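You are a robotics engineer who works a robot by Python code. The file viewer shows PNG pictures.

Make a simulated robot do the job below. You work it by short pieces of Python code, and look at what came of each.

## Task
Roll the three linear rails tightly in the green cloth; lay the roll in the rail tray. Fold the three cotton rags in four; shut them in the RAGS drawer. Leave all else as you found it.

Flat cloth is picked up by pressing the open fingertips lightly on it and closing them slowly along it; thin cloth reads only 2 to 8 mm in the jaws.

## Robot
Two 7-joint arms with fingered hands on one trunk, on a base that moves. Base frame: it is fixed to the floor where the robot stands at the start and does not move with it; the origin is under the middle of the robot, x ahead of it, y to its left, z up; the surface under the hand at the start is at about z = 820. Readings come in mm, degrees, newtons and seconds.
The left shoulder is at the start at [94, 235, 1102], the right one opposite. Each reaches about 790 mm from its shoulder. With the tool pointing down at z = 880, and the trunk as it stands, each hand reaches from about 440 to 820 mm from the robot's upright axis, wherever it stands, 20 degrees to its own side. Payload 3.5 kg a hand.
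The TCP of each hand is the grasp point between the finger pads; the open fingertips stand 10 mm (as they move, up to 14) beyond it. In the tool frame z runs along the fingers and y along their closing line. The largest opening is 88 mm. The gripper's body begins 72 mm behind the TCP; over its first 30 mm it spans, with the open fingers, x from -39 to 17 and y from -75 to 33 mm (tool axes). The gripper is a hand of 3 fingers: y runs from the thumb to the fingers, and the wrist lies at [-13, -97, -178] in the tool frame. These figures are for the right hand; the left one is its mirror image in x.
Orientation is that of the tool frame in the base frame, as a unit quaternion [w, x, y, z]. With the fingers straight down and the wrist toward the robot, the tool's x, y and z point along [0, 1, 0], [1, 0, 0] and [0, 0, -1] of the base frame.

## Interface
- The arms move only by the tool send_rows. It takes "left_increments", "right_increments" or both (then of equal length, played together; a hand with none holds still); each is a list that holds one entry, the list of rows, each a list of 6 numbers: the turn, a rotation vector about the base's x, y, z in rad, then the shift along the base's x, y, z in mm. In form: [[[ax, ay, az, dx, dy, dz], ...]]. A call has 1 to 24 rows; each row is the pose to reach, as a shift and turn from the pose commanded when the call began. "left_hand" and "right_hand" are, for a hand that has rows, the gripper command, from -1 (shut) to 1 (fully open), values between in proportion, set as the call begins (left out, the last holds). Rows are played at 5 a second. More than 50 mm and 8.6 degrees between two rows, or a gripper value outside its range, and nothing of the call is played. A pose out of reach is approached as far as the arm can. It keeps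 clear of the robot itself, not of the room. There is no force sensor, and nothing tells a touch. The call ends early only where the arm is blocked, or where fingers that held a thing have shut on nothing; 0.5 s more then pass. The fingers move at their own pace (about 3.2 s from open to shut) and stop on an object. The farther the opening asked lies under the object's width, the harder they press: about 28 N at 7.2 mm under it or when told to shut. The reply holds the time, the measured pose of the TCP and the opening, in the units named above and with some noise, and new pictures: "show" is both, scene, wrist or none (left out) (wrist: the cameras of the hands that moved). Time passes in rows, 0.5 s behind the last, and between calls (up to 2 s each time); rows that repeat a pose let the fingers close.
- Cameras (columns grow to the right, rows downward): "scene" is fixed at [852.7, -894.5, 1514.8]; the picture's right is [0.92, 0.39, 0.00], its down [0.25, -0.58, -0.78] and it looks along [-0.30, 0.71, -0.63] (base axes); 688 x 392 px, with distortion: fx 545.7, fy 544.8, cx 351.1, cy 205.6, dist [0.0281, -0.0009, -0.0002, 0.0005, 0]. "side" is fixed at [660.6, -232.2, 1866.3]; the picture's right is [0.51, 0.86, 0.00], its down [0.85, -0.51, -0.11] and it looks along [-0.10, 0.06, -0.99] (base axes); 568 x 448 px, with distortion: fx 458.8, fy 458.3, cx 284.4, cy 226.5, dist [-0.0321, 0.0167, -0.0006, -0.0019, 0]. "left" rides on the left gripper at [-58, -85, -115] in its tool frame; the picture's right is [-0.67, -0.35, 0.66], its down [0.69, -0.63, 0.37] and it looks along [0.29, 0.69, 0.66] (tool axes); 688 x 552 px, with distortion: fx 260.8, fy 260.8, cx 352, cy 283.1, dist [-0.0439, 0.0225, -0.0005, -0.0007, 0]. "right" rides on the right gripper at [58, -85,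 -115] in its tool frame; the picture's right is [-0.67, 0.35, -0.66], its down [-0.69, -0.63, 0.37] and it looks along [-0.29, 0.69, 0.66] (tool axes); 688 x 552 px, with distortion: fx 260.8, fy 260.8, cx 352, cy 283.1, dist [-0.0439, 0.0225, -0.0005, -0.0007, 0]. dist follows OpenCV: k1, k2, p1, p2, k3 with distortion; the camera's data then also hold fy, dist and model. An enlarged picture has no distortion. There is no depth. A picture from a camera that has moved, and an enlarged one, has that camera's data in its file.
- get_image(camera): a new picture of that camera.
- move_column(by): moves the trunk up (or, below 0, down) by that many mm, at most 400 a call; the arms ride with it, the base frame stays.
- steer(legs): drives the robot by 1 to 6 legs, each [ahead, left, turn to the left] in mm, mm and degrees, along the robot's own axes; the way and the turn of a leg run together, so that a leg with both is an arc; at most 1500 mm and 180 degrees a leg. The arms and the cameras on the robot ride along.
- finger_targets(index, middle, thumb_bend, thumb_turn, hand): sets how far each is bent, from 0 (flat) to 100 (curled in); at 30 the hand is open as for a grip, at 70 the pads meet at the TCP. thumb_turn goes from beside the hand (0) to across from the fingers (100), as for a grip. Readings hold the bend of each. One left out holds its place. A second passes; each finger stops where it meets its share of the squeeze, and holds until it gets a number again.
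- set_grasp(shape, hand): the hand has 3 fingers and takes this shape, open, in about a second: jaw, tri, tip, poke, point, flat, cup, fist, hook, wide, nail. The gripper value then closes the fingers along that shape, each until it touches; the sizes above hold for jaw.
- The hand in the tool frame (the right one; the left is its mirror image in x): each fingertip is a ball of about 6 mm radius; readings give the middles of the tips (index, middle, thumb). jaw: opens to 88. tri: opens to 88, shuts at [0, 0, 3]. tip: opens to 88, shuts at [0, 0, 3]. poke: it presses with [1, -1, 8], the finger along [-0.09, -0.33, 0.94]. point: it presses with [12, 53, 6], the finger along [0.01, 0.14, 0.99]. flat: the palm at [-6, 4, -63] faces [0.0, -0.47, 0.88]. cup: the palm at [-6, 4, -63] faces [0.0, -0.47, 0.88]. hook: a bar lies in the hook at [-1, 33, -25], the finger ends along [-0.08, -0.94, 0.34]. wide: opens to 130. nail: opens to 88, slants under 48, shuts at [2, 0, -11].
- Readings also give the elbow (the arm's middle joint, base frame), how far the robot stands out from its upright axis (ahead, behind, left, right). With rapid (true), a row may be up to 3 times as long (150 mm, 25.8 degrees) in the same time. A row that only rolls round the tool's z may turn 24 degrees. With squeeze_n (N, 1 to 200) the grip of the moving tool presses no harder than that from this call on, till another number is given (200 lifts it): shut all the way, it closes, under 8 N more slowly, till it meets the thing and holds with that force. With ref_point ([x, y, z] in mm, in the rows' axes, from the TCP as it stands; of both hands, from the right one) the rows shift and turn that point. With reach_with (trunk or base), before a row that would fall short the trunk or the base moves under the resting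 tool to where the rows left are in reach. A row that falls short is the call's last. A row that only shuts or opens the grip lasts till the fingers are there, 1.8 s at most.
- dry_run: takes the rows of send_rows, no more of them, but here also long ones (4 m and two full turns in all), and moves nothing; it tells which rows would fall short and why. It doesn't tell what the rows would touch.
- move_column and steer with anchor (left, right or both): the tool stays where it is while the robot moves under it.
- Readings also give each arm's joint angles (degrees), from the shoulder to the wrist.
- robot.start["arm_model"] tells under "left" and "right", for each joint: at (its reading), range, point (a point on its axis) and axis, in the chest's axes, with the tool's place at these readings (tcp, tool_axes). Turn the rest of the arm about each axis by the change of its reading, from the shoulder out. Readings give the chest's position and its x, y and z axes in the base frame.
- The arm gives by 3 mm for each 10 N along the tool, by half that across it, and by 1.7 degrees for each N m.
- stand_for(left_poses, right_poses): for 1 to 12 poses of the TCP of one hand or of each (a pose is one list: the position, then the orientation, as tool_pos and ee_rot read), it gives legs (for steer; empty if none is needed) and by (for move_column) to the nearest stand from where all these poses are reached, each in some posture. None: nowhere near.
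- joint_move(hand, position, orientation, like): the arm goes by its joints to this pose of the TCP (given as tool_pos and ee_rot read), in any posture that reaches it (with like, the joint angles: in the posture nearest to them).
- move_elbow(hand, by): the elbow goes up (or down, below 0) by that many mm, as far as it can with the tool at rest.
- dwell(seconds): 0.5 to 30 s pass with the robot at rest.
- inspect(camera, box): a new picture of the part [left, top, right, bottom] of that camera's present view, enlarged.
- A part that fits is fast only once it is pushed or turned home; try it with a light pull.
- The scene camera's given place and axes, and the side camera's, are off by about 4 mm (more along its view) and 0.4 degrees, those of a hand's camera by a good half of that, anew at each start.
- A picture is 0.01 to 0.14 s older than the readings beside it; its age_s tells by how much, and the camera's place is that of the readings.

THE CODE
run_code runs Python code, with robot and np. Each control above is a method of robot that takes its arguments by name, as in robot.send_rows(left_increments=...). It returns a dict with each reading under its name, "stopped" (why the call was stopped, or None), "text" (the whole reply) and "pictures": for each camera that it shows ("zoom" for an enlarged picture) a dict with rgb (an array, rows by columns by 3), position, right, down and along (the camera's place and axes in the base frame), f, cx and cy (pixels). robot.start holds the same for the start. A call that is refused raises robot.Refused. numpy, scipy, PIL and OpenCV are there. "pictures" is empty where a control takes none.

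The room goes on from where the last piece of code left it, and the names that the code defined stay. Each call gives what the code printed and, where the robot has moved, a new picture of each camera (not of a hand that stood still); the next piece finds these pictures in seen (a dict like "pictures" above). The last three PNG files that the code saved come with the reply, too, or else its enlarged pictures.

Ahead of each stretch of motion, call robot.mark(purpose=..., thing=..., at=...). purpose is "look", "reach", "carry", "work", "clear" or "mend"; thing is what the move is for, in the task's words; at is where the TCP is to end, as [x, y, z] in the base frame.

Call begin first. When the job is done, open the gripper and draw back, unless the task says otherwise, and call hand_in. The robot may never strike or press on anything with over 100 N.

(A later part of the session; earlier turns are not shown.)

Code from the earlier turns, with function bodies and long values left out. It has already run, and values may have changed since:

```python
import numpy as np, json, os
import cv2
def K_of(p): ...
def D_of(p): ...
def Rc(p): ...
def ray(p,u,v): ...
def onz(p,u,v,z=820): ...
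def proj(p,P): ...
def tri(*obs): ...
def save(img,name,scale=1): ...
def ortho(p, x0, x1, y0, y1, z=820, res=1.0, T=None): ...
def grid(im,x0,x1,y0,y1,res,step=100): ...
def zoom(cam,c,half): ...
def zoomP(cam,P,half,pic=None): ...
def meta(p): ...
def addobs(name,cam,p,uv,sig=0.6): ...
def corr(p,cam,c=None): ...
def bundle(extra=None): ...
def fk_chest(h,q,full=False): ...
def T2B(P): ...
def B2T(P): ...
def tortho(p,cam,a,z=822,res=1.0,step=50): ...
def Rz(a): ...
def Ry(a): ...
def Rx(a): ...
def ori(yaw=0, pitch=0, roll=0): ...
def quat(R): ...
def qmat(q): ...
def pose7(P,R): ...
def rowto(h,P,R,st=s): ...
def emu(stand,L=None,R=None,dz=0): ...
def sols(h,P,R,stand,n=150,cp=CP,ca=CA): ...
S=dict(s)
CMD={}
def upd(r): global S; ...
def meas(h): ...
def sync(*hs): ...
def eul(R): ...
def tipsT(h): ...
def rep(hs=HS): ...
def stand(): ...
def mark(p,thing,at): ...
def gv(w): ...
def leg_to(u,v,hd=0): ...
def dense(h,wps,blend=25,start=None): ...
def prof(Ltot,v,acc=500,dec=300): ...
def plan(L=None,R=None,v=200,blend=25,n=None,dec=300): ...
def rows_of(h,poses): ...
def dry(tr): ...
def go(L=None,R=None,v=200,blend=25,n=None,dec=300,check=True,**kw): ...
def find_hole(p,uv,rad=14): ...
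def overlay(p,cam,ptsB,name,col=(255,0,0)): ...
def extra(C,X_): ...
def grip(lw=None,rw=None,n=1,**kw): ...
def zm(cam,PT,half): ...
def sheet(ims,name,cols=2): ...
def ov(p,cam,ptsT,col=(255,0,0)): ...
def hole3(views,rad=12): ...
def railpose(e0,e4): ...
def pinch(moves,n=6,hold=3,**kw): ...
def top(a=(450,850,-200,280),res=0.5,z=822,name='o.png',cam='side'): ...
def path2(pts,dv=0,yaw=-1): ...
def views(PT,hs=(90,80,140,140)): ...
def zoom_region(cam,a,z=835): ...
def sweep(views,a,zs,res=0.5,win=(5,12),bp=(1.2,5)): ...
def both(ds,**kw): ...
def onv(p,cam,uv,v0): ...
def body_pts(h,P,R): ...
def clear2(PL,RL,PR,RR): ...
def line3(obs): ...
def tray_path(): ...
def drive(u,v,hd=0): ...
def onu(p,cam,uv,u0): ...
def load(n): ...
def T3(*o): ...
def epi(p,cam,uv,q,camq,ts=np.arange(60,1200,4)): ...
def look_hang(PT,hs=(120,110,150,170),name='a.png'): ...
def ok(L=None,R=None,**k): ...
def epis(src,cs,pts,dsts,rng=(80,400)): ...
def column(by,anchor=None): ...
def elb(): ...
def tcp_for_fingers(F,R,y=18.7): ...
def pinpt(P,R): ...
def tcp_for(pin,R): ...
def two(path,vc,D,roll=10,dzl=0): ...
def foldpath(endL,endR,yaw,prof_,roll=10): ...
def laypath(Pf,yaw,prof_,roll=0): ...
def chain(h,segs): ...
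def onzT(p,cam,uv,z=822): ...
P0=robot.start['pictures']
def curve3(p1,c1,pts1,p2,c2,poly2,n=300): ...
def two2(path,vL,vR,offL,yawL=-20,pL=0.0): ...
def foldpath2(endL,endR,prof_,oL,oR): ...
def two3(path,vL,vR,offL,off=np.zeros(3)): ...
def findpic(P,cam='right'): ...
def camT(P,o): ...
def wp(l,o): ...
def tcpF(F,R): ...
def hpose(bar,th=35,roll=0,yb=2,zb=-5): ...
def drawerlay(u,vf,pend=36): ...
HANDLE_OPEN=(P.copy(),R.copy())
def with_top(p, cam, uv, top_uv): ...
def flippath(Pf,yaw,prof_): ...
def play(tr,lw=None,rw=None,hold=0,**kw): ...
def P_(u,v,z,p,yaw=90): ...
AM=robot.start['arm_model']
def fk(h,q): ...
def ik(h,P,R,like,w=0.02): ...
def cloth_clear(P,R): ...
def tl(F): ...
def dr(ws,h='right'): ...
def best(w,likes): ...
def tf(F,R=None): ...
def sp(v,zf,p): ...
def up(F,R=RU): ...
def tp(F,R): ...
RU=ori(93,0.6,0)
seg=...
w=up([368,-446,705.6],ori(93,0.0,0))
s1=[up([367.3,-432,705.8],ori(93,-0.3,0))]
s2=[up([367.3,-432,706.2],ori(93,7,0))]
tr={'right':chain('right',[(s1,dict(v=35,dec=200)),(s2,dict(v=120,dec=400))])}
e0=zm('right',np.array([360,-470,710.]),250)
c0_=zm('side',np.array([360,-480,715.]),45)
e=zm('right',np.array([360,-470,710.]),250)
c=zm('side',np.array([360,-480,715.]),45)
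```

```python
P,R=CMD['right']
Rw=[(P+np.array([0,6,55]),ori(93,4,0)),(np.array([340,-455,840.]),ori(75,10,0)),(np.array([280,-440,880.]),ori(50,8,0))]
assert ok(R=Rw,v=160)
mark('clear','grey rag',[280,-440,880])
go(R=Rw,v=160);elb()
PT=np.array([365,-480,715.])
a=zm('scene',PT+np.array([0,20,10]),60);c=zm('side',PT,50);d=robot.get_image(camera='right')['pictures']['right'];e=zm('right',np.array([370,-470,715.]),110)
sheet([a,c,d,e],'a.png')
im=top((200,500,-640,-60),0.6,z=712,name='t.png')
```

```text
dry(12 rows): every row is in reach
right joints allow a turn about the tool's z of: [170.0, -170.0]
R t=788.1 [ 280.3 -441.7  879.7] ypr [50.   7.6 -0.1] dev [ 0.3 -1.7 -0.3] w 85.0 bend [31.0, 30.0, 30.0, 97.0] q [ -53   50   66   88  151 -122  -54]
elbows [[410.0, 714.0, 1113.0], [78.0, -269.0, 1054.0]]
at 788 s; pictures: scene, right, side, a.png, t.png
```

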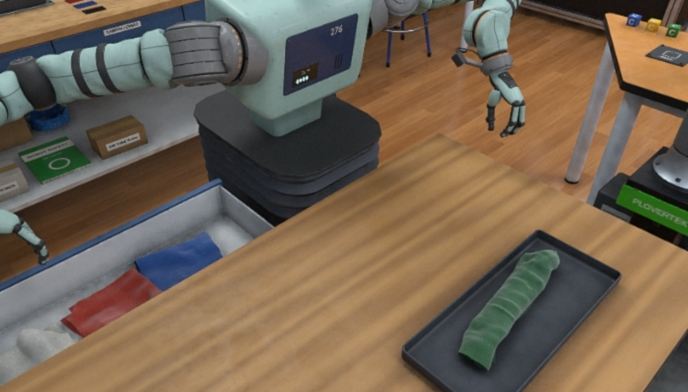

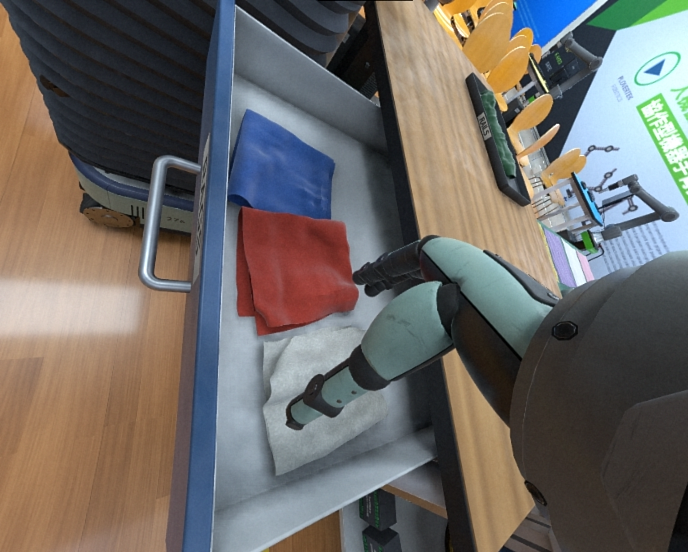

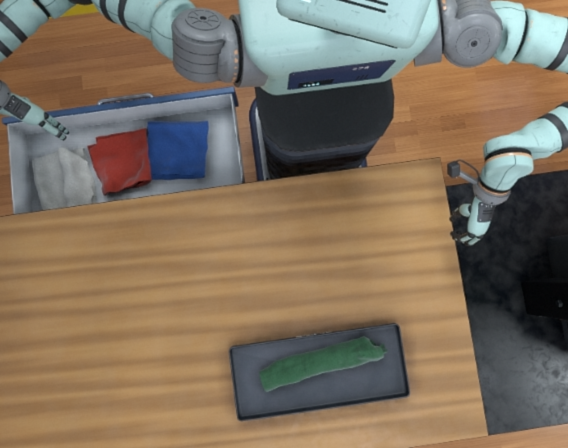

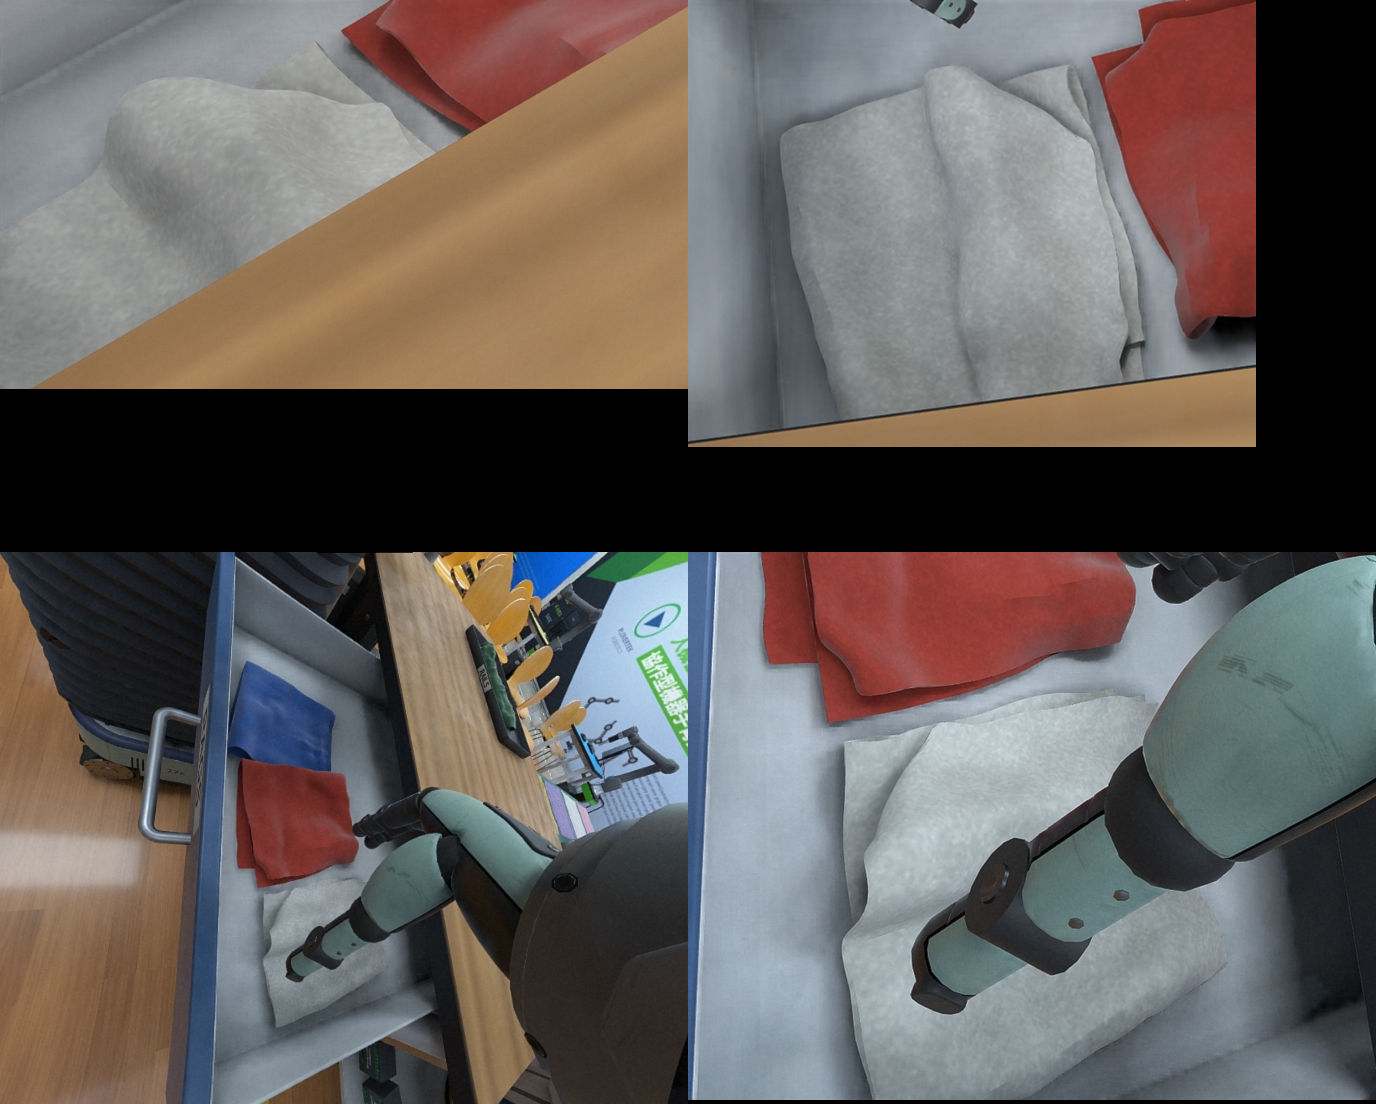

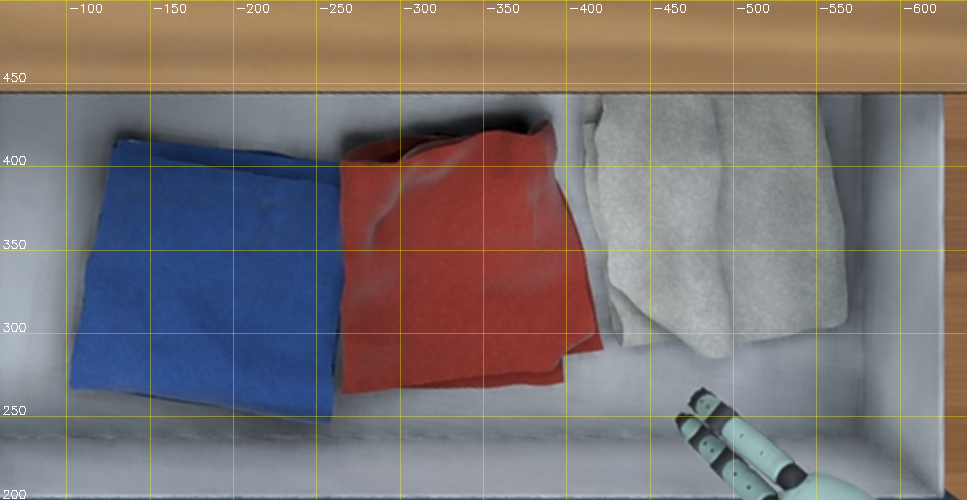

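```python
print(HANDLE_OPEN[0],eul(HANDLE_OPEN[1]))
PT=np.array([179,-306,718.])
c=zm('side',PT,45);e=zm('right',PT,110)
pts=np.array([[179,-306+k,718] for k in(-40,0,40)])
sheet([ov(c,'side',pts),ov(e,'right',pts)],'a.png')
H0=hpose(PT,yb=1,zb=-4);print(H0[0],eul(H0[1]))
R=H0[1]
ws=[(np.array([200,-400,880.]),ori(25,-10,0)),(H0[0]-110*R[:,2]+np.array([0,-10,20]),ori(4,-30,0)),(H0[0]-45*R[:,2],R),H0,(H0[0]+np.array([130,0,-3]),R),(H0[0]+np.array([262,0,-3]),R),(H0[0]+np.array([262,0,-3])-60*R[:,2],R)]
print(dr(ws))
q=np.array(S['right_joint angles'])
for w in ws:
    q,er=ik('right',*w,q);print(np.round(w[0]),np.round(q),round(er,1),np.round(fk('right',q)[2][3]))
```

```text
[ 171.975 -306.5    710.65 ] [  0. -35.  -0.]
[ 180.475 -306.     714.15 ] [  0. -35.   0.]
right hand would fall short: row 2, 3 (row 2: joint 5 at its end (1 is at the shoulder); short by 64.0 mm and 14.0 degrees; another posture of the arm reaches the last pose; with reach_with the robot looks for a place from which the rows are in reach)
[ 200. -400.  880.] [ -58.   31.   71.   88.  161. -117.  -52.] 0.0 [  16. -188. 1033.]
[ 117. -316.  824.] [ -47.    1.   84.   88.  164. -125.  -49.] 13.4 [ 20. -54. 939.]
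[ 155. -306.  751.] [ -37.   -2.   84.   81.  161. -125.  -57.] 0.0 [ 56. -49. 893.]
[ 180. -306.  714.] [ -31.   -2.   84.   79.  154. -123.  -60.] 0.0 [ 79. -51. 872.]
[ 310. -306.  711.] [ -18.   -7.   84.   98.  135. -109.  -56.] 0.0 [141. -33. 830.]
[ 442. -306.  711.] [ -3.  -8.  80. 106. 114. -99. -51.] 0.0 [217. -35. 801.]
[ 408. -306.  760.] [ -10.   -7.   80.  114.  121. -100.  -43.] 0.0 [179. -38. 813.]
at 788 s; pictures: scene, side, a.png
```

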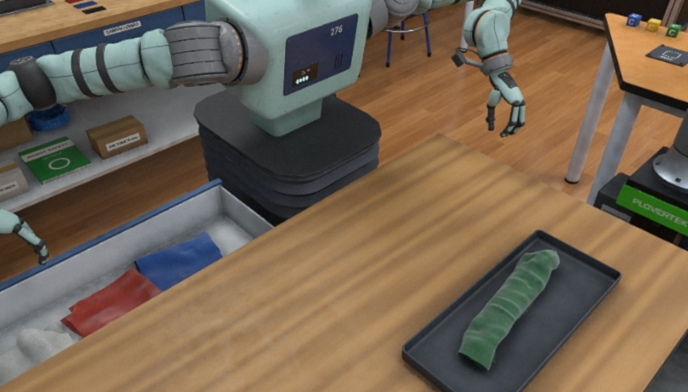

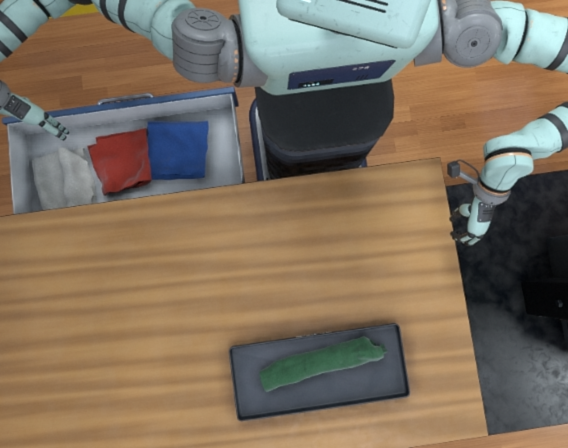

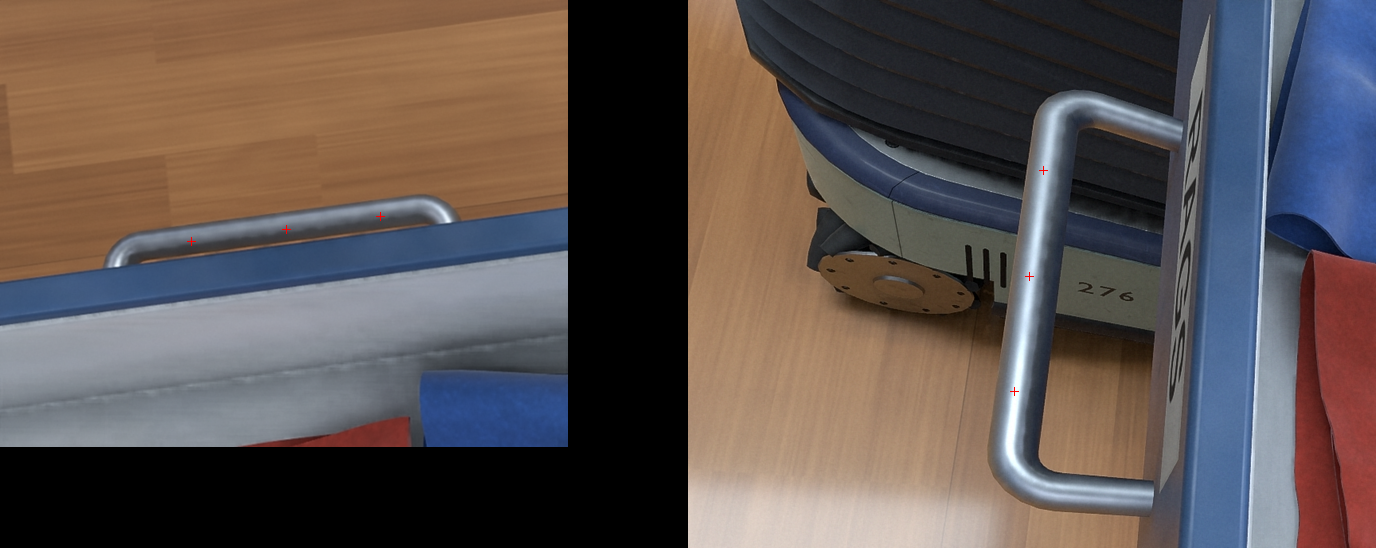

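```python
def fam(h,w,n=60,seed=0):
    rg=np.random.default_rng(seed);lo,hi=np.array(AM[h]['range']).T;out=[]
    for k in range(n):
        l=lo+(hi-lo)*rg.random(7);q,er=ik(h,*w,l)
        if er<0.5: out.append((q,fk(h,q)[2][3],np.min(np.minimum(q-lo,hi-q))))
    return sorted(out,key=lambda x:x[1][2])
c0=list(S['chest position']);ax0=S['chest axes']
for nm,cp,ax in[('now',c0,ax0),('+95',[275.3,91.8,1200.9],[[0.9172,-0.3885,-0.0885],[0.39,0.9208,0.0001],[0.0814,-0.0346,0.9961]])]:
    S['chest position']=cp;S['chest axes']=ax
    for w in[(H0[0]-60*R[:,2],R),H0,(H0[0]+np.array([262,0,-3]),R)]:
        F=fam('right',w,50);print(nm,np.round(w[0]),len(F))
        for q,el,m in F[::max(1,len(F)//7)]: print('    ',np.round(q),np.round(el),round(m))
S['chest position']=c0;S['chest axes']=ax0
```

```text
now [ 146. -306.  763.] 34
     [ -28.   -1.  101.   82. -131.  145.   27.] [ 87. -59. 865.] 19
     [ -42.   -1.   78.   82.  163. -120.  -61.] [ 39. -48. 913.] 1
     [-56.   5.  56.  81. -72. 103.  36.] [  1. -60. 974.] 10
     [148. 145.  85.  68.   8. 164. -76.] [ 174. -299. 1050.] 0
     [ 148.  145.   85.   68.  -24. -164. -108.] [ 174. -299. 1050.] 0
     [ -40.   77.  -82.   82.  -46. -148. -127.] [ 157. -323. 1067.] 16
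     [130. 147. 116.  68.  14. 138. -51.] [ 141. -287. 1078.] 0
     [ -50.   76.  -67.   82.  -60. -136. -134.] [ 137. -315. 1083.] 16
     [-66.  67. -37.  81.  16. 116. -37.] [  89. -286. 1110.] 0
now [ 180. -306.  714.] 23
     [ -14.    0.  113.   79.  164. -162.  -26.] [147. -73. 828.] 0
     [ -28.   -3.   90.   79.  154. -128.  -56.] [ 91. -53. 861.] 10
     [-38.  -1.  74.  79. -98. 113.  37.] [ 56. -52. 893.] 22
     [-51.   6.  52.  79. -72.  96.  35.] [ 16. -70. 947.] 15
     [-24.  74. -97.  79.  24. 146. -66.] [ 185. -325. 1023.] 18
     [-31.  75. -86.  79.  26. 137. -58.] [ 169. -322. 1036.] 27
     [ -39.   74.  -73.   79.  -61. -128. -140.] [ 151. -317. 1048.] 27
     [-66.  49. -11.  78.   5.  89. -11.] [  35. -231. 1075.] 0
now [ 442. -306.  711.] 33
     [  15.   -7.  103.  106. -152.  125.   51.] [302. -34. 793.] 12
     [ -4.  -8.  79. 106. 114. -98. -52.] [213. -35. 802.] 15
     [  33.    0.  125.  105.  129. -164.  -21.] [389. -62. 808.] 0
     [ -20.   -2.   59.  105. -105.   75.   78.] [139. -60. 831.] 21
     [-42.  24.  27. 104. 147. -36. -94.] [  56. -162.  928.] 17
     [  48.   84. -147.  104.   64.  121.  -51.] [ 379. -337. 1063.] 0
     [  25.   92. -115.  105.  -51. -103. -159.] [ 325. -348. 1080.] 13
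     [  8.  94. -93. 106.  65.  96. -41.] [ 299. -350. 1084.] 38
     [157. 130. 124.  96.  60.  82. -33.] [ 252. -332. 1088.] 13
+95 [ 146. -306.  763.] 24
     [ -17.    4.  114.   66.  154. -163.  -38.] [125. -92. 927.] 1
     [ -29.    2.   92.   66. -129.  133.   20.] [ 78. -73. 950.] 25
     [ -41.    4.   69.   66. -100.  113.   27.] [ 35. -73. 984.] 25
     [-50.   9.  50.  66. -76. 100.  27.] [   4.  -89. 1021.] 16
     [ -21.   65. -106.   66.   32.  145.  -61.] [ 147. -304. 1075.] 19
     [ -33.   66.  -84.   67.  -56. -129. -136.] [ 116. -301. 1097.] 33
     [-35.  66. -79.  66.  31. 126. -46.] [ 110. -299. 1101.] 31
     [-49.  61. -52.  66.  24. 110. -32.] [  67. -279. 1119.] 17
+95 [ 180. -306.  714.] 22
     [  -9.    8.  124.   58.  139. -164.  -47.] [ 165. -113.  916.] 0
     [ -23.    3.   93.   59.  139. -128.  -73.] [107. -86. 935.] 25
     [ -29.    4.   80.   59. -116.  118.   21.] [ 84. -85. 948.] 27
     [-42.  11.  48.  58. 162. -97. -98.] [  33. -104.  993.] 2
     [ -11.   58. -119.   58.   45.  145.  -57.] [ 176. -286. 1028.] 19
     [ -28.   60.  -82.   59.  -62. -119. -139.] [ 123. -287. 1061.] 33
     [-38.  57. -60.  58.  29. 107. -30.] [  91. -274. 1073.] 28
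     [ -48.   48.  -31.   58. -113.  -93. -140.] [  48. -241. 1077.] 18
+95 [ 442. -306.  711.] 29
     [   5.   -5.   90.   82. -139.  102.   46.] [255. -48. 896.] 18
     [  17.   -3.  109.   82.   99. -119.  -67.] [312. -54. 901.] 20
     [ 31.   5. 133.  81. 164. 141.   7.] [377. -85. 922.] 0
     [-25.  10.  38.  81. -80.  56.  60.] [ 114. -112.  936.] 33
     [ 37.  13. 147.  81. 137. 154. -15.] [ 409. -118.  944.] 0
     [ -35.   39.    1.   81. -164.  -37. -139.] [  90. -225. 1012.] 0
     [  18.   73. -111.   82.  -48.  -98. -157.] [ 302. -325. 1086.] 15
     [   8.   74.  -94.   82.  -58.  -88. -162.] [ 270. -329. 1088.] 10
at 788 s; pictures: none, as the robot has not moved
```

```python
mark('reach','RAGS drawer',H0[0])
r=upd(robot.move_column(by=100));sync('left','right');rep();elb();print(S['chest position'],r.get('stopped'))
R=H0[1]
ws=[(np.array([185,-385,905.]),ori(22,-12,0)),(H0[0]-100*R[:,2]+np.array([0,-8,10]),ori(3,-32,0)),(H0[0]-45*R[:,2],R),H0,(H0[0]+np.array([130,0,-3]),R),(H0[0]+np.array([262,0,-3]),R),(H0[0]+np.array([262,0,-3])-60*R[:,2],R)]
print(dr(ws))
q=np.array(S['right_joint angles'])
for w in ws:
    q,er=ik('right',*w,q);print(np.round(w[0]),np.round(q),round(er,1),np.round(fk('right',q)[2][3]))
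```

```text
L t=789.9 [ 639.4  409.9 1014.3] ypr [ -0.   -0.  -12.3] dev [0. 0. 0.] w 19.2 bend [62.0, 62.0, 61.0, 100.0] q [ 48  82 -45 136  75 -76  98]
R t=789.9 [ 279.5 -441.8  979.1] ypr [50.   7.6  0.1] dev [0. 0. 0.] w 85.0 bend [31.0, 30.0, 30.0, 97.0] q [ -61   58   59   88  149 -109  -60]
elbows [[394.0, 706.0, 1196.0], [57.0, -285.0, 1185.0]]
[273.5, 92.1, 1206.5] None
every row is in reach
[ 185. -385.  905.] [ -60.   29.   59.   88.  151. -101.  -64.] 0.0 [ -16. -176. 1109.]
[ 123. -314.  806.] [ -51.    8.   60.   71.  161. -108.  -80.] 0.0 [  -4.  -83. 1033.]
[ 155. -306.  751.] [ -43.    6.   60.   63.  158. -106.  -87.] 0.0 [ 27. -84. 998.]
[ 180. -306.  714.] [ -38.    8.   59.   57.  154. -104.  -92.] 0.0 [ 50. -96. 979.]
[ 310. -306.  711.] [-30.   3.  56.  75. 137. -84. -88.] 0.0 [ 88. -75. 949.]
[ 442. -306.  711.] [-18.   3.  51.  80. 120. -68. -83.] 0.0 [147. -84. 922.]
[ 408. -306.  760.] [-27.   2.  51.  92. 122. -69. -75.] 0.0 [105. -74. 939.]
at 790 s; pictures: scene, right, left, side
```

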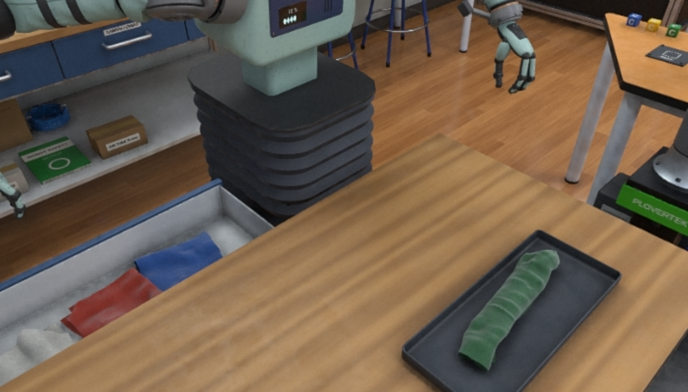

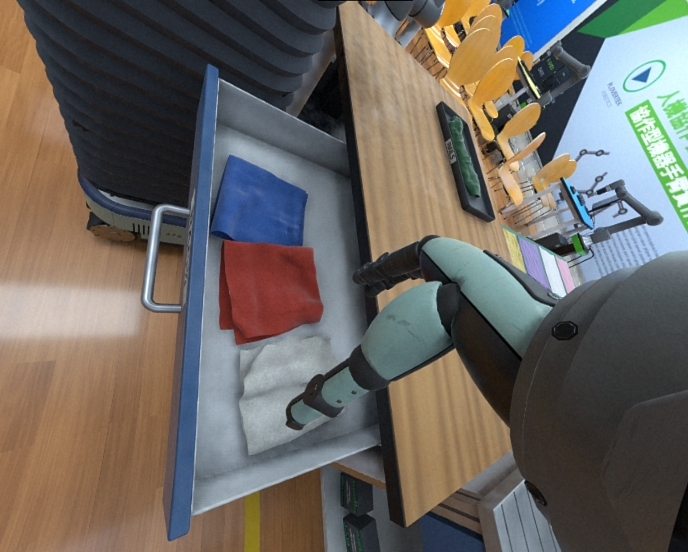

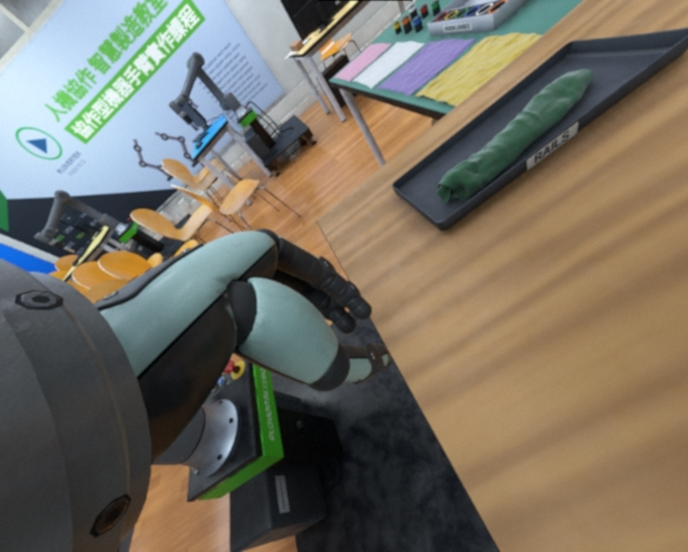

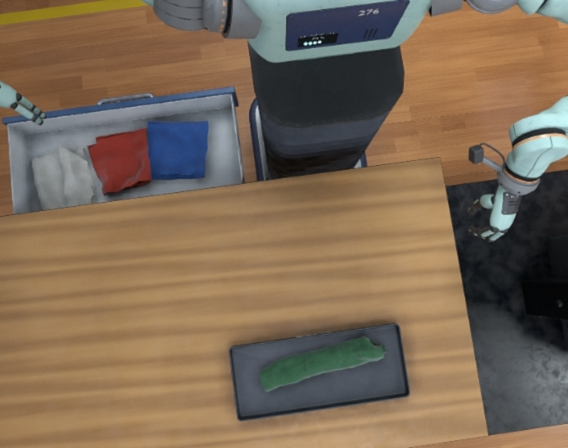

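```python
Hc=(H0[0]+np.array([0.3,1.5,0.5]),R)
seg=[([ws[0],ws[1],(Hc[0]-35*R[:,2],R)],dict(v=200,dec=350)),([Hc],dict(v=60,dec=200))]
tr={'right':chain('right',seg)};assert dry(tr)
play(tr,rw=26);elb();print(tipsT('right'),S['right_shape'])
e=zm('right',PT,170);c=zm('side',PT,50);sheet([e,c],'a.png')
```

```text
dry(17 rows): every row is in reach
right joints allow a turn about the tool's z of: [40.0, -140.0]
R t=794.2 [ 180.9 -304.   715.2] ypr [ -0.  -35.   -0.1] dev [0.2 0.5 0.6] w 23.8 bend [58.0, 58.0, 59.0, 100.0] q [ -33    5   71   58  148 -111  -85]
elbows [[394.0, 706.0, 1195.0], [69.0, -86.0, 964.0]]
[[ 198.381 -298.743  721.659]
 [ 198.879 -312.942  723.027]
 [ 166.162 -304.516  701.941]] jaw
at 794 s; pictures: scene, right, side, a.png
```

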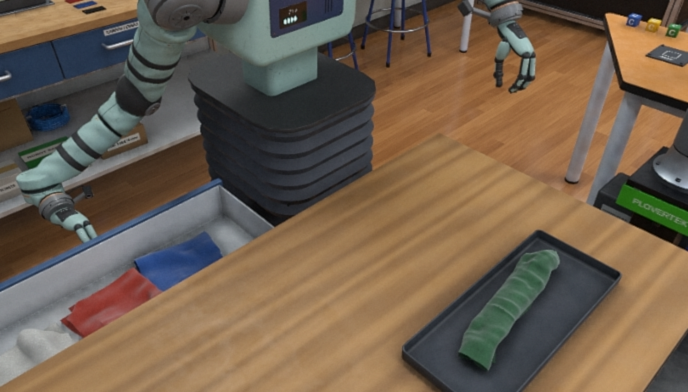

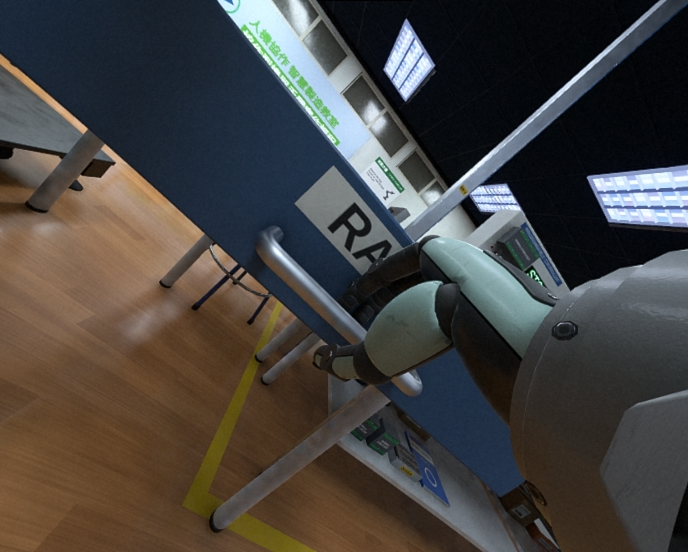

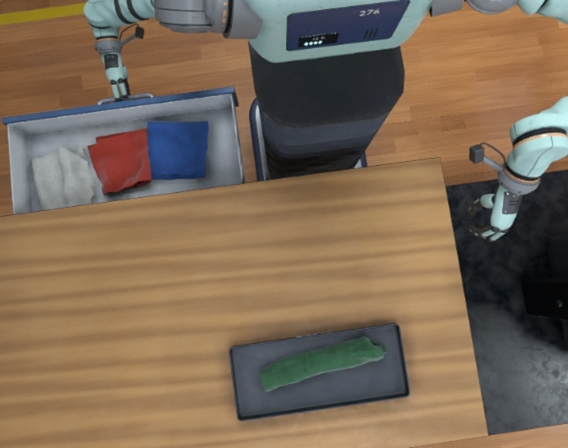

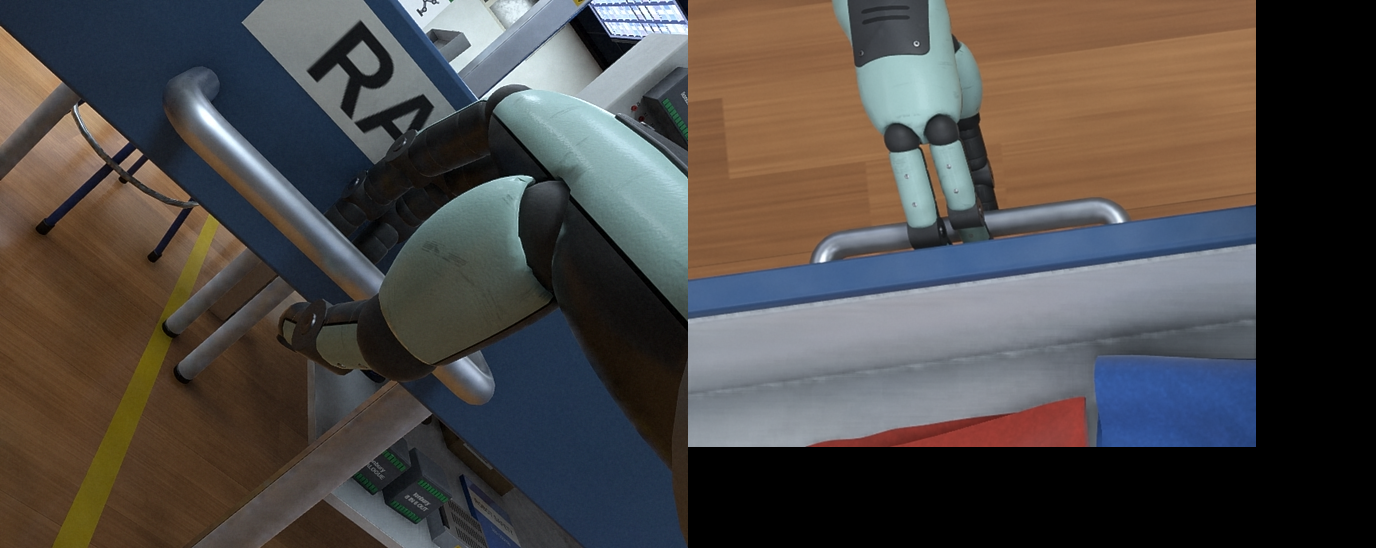

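```python
mark('work','RAGS drawer',[438,-305,711])
pinch({'right':(-1.5,0,-3.5)},n=4,hold=2);print(S['right_fingertips'])
P,R=CMD['right']
seg=[([(np.array([415,P[1],P[2]]),R)],dict(v=130,dec=250)),([(np.array([438,P[1],P[2]]),R)],dict(v=35,dec=150))]
tr={'right':chain('right',seg)};assert dry(tr)
play(tr);elb();print(S['right_fingertips'])
PT2=np.array([434.5,-306,718.])
e=zm('right',PT2,300);c=zm('side',np.array([470,-306,780.]),140);sheet([e,c],'a.png')
```

```text
right joints allow a turn about the tool's z of: [40.0, -140.0]
R t=796.8 [ 182.8 -304.4  709.7] ypr [ -0.2 -34.9   0.1] dev [ 3.6  0.1 -1.4] w 0.7 bend [71.0, 71.0, 71.0, 100.0] q [ -32    5   71   56  147 -111  -86]
[[5.3, 5.2, 2.0], [-6.8, 3.3, 2.2], [1.5, -2.1, 1.3]]
dry(15 rows): every row is in reach
right joints allow a turn about the tool's z of: [30.0, -360.0]
R t=800.2 [ 433.1 -303.9  708.7] ypr [ -0.4 -35.    0.1] dev [-4.9  0.6 -2.4] w 0.3 bend [73.0, 73.0, 69.0, 100.0] q [-15  -1  61  81 116 -77 -80]
elbows [[394.0, 706.0, 1196.0], [166.0, -67.0, 915.0]]
[[4.5, 0.3, 1.2], [-7.3, -2.4, -0.2], [-0.2, -4.7, 0.5]]
at 800 s; pictures: scene, right, side, a.png
```

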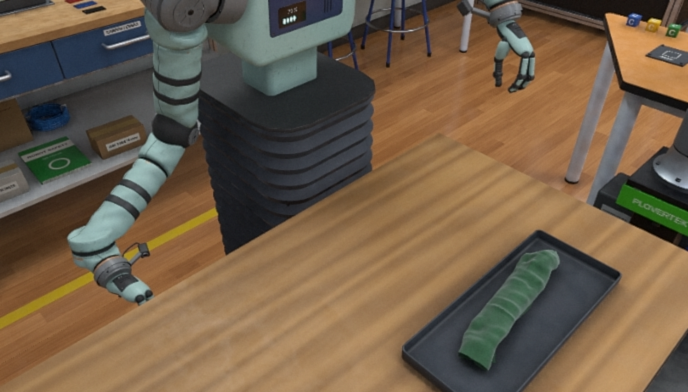

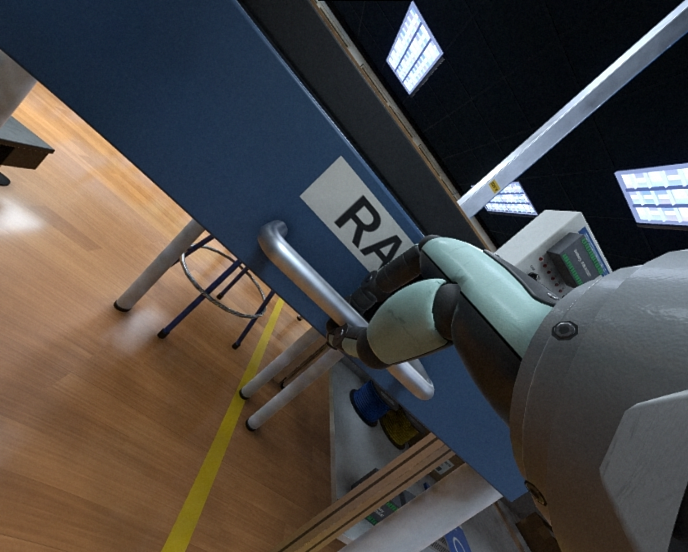

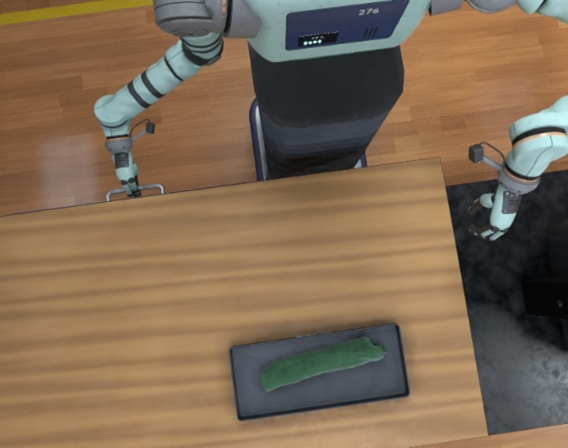

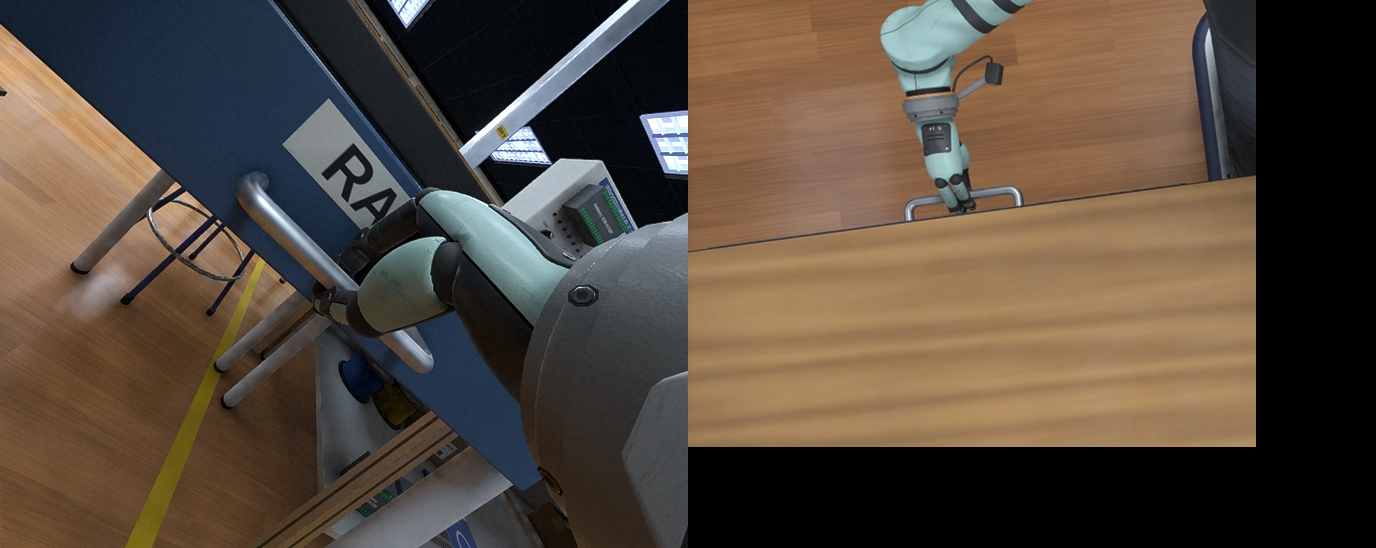

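```python
c=zm('side',PT2,36)
pts=np.array([[434.5,-306+k,718] for k in(-50,-35,35,50)])
p0=P0['side'];pn=robot.get_image(camera='side')['pictures']['side']
q=proj(corr(pn,'side'),T2B(PT2))[0];x,y=int(q[0]),int(q[1])
A=cv2.resize(p0['rgb'][y-22:y+22,x-40:x+40],None,fx=8,fy=8,interpolation=cv2.INTER_CUBIC);B=cv2.resize(pn['rgb'][y-22:y+22,x-40:x+40],None,fx=8,fy=8,interpolation=cv2.INTER_CUBIC)
sheet([A,B,ov(c,'side',pts),ov(e,'right',pts)],'a.png')
```

```text
at 800 s; pictures: a.png
```

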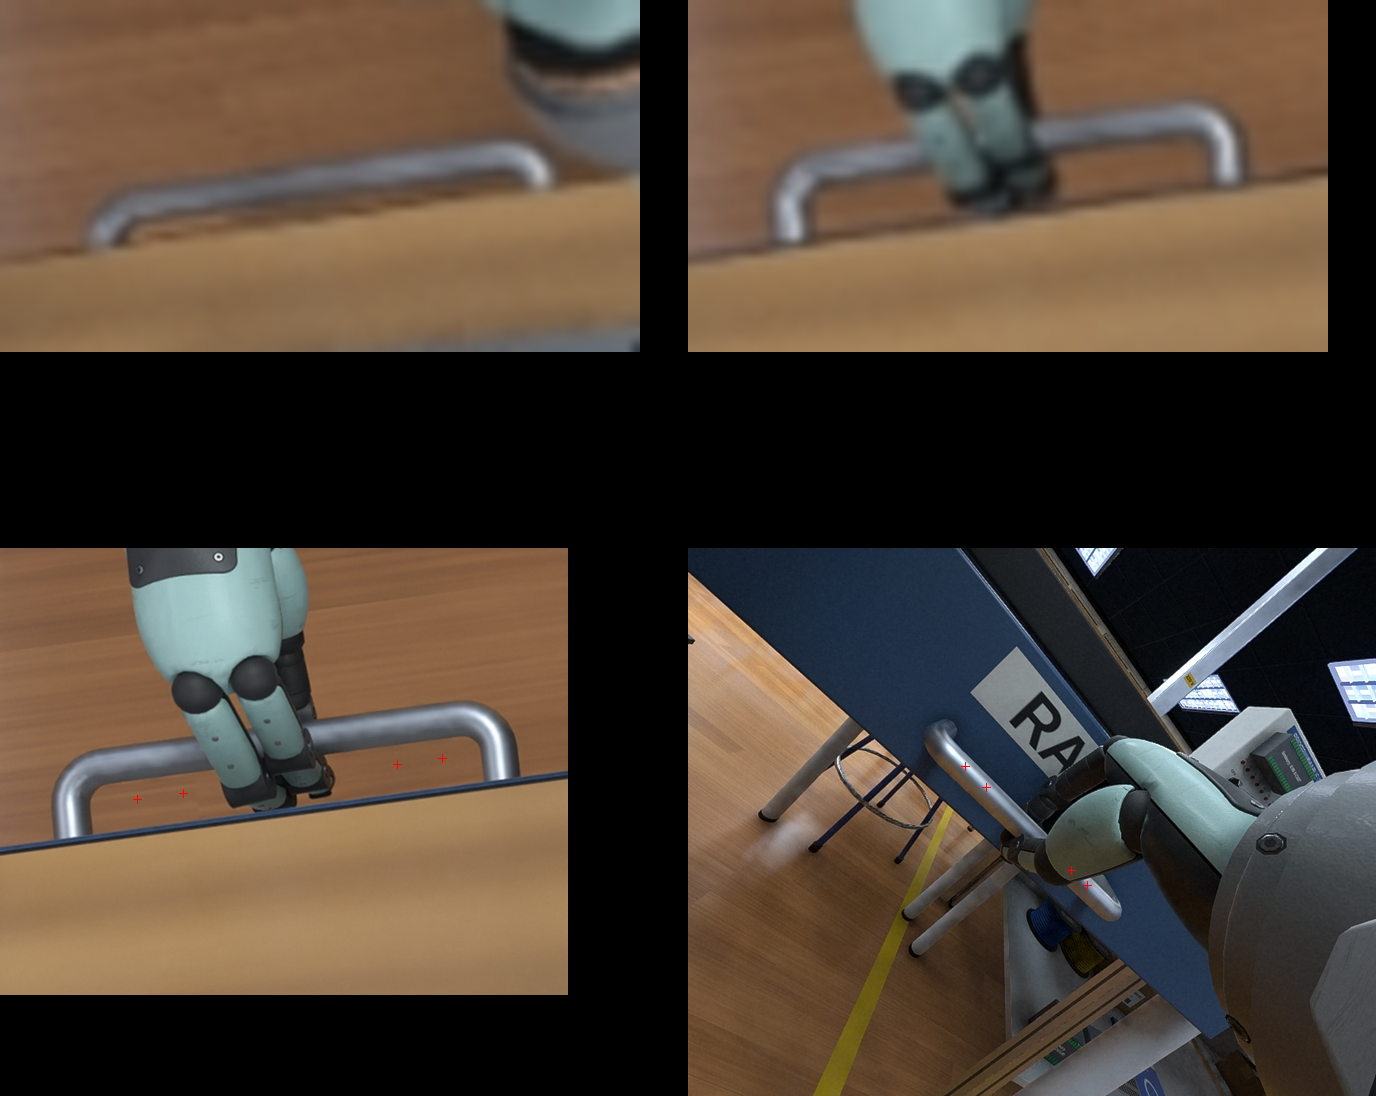

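```python
P,R=CMD['right']
go(R=[(P+np.array([14.5,0,0]),R)],v=25,dec=150);print(S['right_fingertips'])
c=zm('side',PT2,36);pn=robot.get_image(camera='side')['pictures']['side']
B=cv2.resize(pn['rgb'][y-22:y+22,x-40:x+40],None,fx=8,fy=8,interpolation=cv2.INTER_CUBIC);e=zm('right',PT2,300)
sheet([A,B,ov(c,'side',pts),e],'a.png')
```

```text
dry(4 rows): every row is in reach
right joints allow a turn about the tool's z of: [30.0, -360.0]
R t=801.2 [ 445.8 -304.2  708.7] ypr [ -0.3 -35.    0.1] dev [-6.7  0.3 -2.4] w 0.3 bend [73.0, 73.0, 69.0, 100.0] q [-13  -1  60  80 115 -75 -80]
[[4.5, 0.3, 1.2], [-7.3, -2.4, -0.2], [-0.1, -4.8, 1.0]]
at 801 s; pictures: scene, right, side, a.png
```

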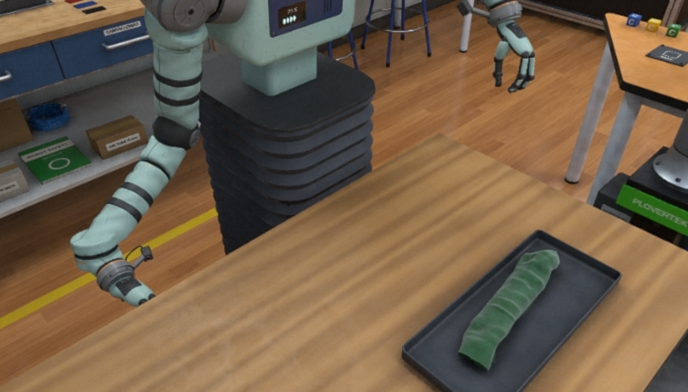

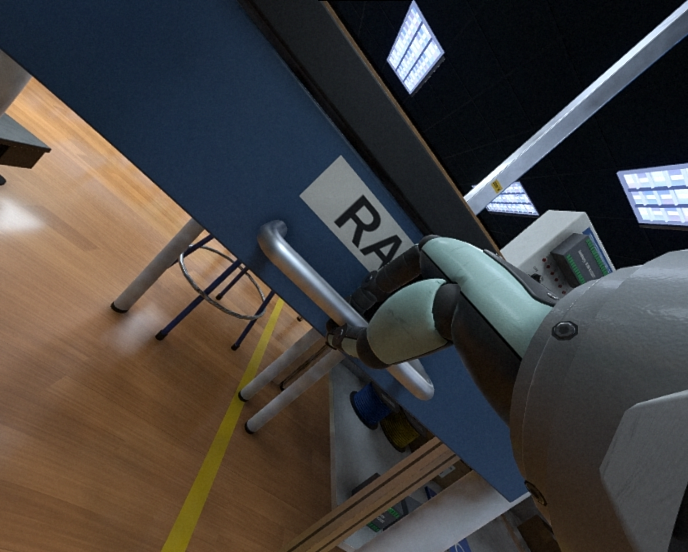

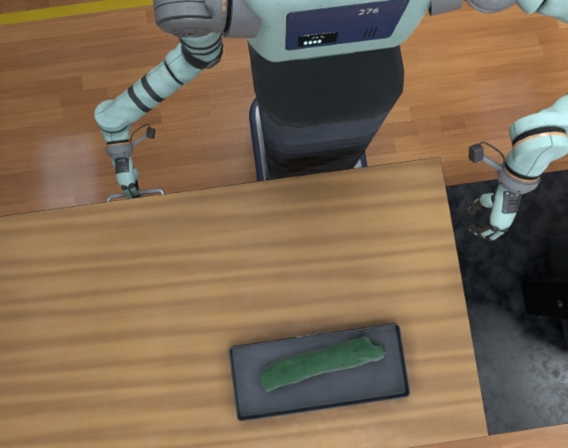

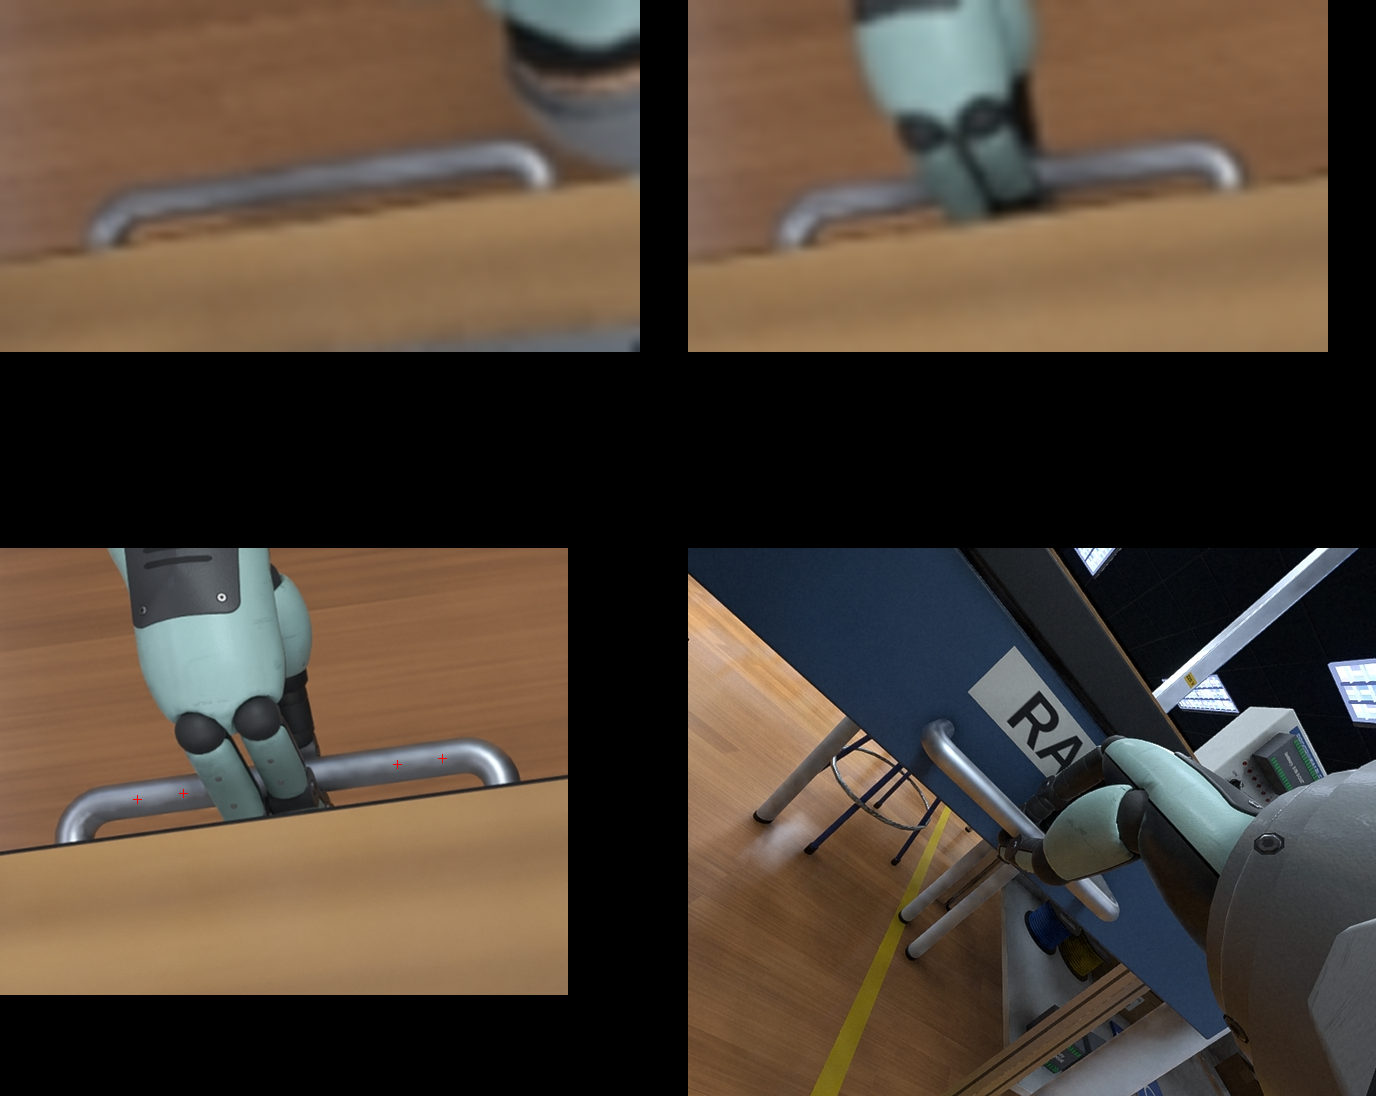

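```python
P,R=CMD['right']
Pn=np.array([436.5,P[1],713.5])
Rw=[(Pn-60*R[:,2],R),(np.array([350,-330,840.]),ori(0,-22,0)),(np.array([330,-350,930.]),ori(0,-10,0))]
assert 'every row' in dr([(Pn,R)]+Rw)
mark('clear','RAGS drawer',[330,-350,930])
rel=[(np.array([uu,P[1],zz]),R) for uu,zz in[(446,711),(442,711),(440,712),(438,713),(436.5,713.5),(436.5,713.5)]]
play({'right':rel},rw=26)
assert S['right_width']>18
go(R=Rw[:1],v=110,dec=500)
go(L=[(np.array([600,430,1050.]),CMD['left'][1])],R=Rw[1:],v=170,lw=88,rw=88);elb()
c=zm('side',PT2,36);pn=robot.get_image(camera='side')['pictures']['side']
B=cv2.resize(pn['rgb'][y-22:y+22,x-40:x+40],None,fx=8,fy=8,interpolation=cv2.INTER_CUBIC)
f=zm('side',np.array([905,90,840.]),95);g=zm('scene',np.array([905,90,840.]),120)
sheet([A,B,f,g],'a.png')
sheet([P0['scene'],robot.get_image(camera='scene')['pictures']['scene'],P0['side'],pn],'b.png')
```

```text
right joints allow a turn about the tool's z of: [30.0, -360.0]
R t=802.8 [ 437.1 -304.3  714.2] ypr [ -0.1 -35.   -0.1] dev [0.6 0.2 0.7] w 27.6 bend [58.0, 58.0, 58.0, 100.0] q [-15  -1  60  82 116 -76 -79]
dry(4 rows): every row is in reach
right joints allow a turn about the tool's z of: [30.0, -360.0]
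R t=804.1 [ 402.7 -304.6  763.6] ypr [ -0.1 -34.8  -0.1] dev [ 0.6 -0.1  1. ] w 27.3 bend [58.0, 58.0, 58.0, 100.0] q [-24  -1  57  94 120 -76 -72]
dry(8 rows): every row is in reach
left joints allow a turn about the tool's z of: [30.0, -50.0]
right joints allow a turn about the tool's z of: [80.0, -230.0]
L t=806.8 [ 601.1  430.3 1050.9] ypr [ -0.2  -0.1 -12.2] dev [1.1 0.3 0.9] w 82.9 bend [30.0, 30.0, 34.0, 97.0] q [ 46  95 -39 143  82 -70  96]
R t=806.8 [ 330.2 -350.   931. ] ypr [ 0.1 -9.8 -0. ] dev [0.2 0.  1. ] w 82.2 bend [31.0, 30.0, 34.0, 98.0] q [-50  23  60 121 114 -77 -24]
elbows [[348.0, 721.0, 1250.0], [8.0, -156.0, 1053.0]]
at 807 s; pictures: scene, right, left, side, a.png, b.png
```

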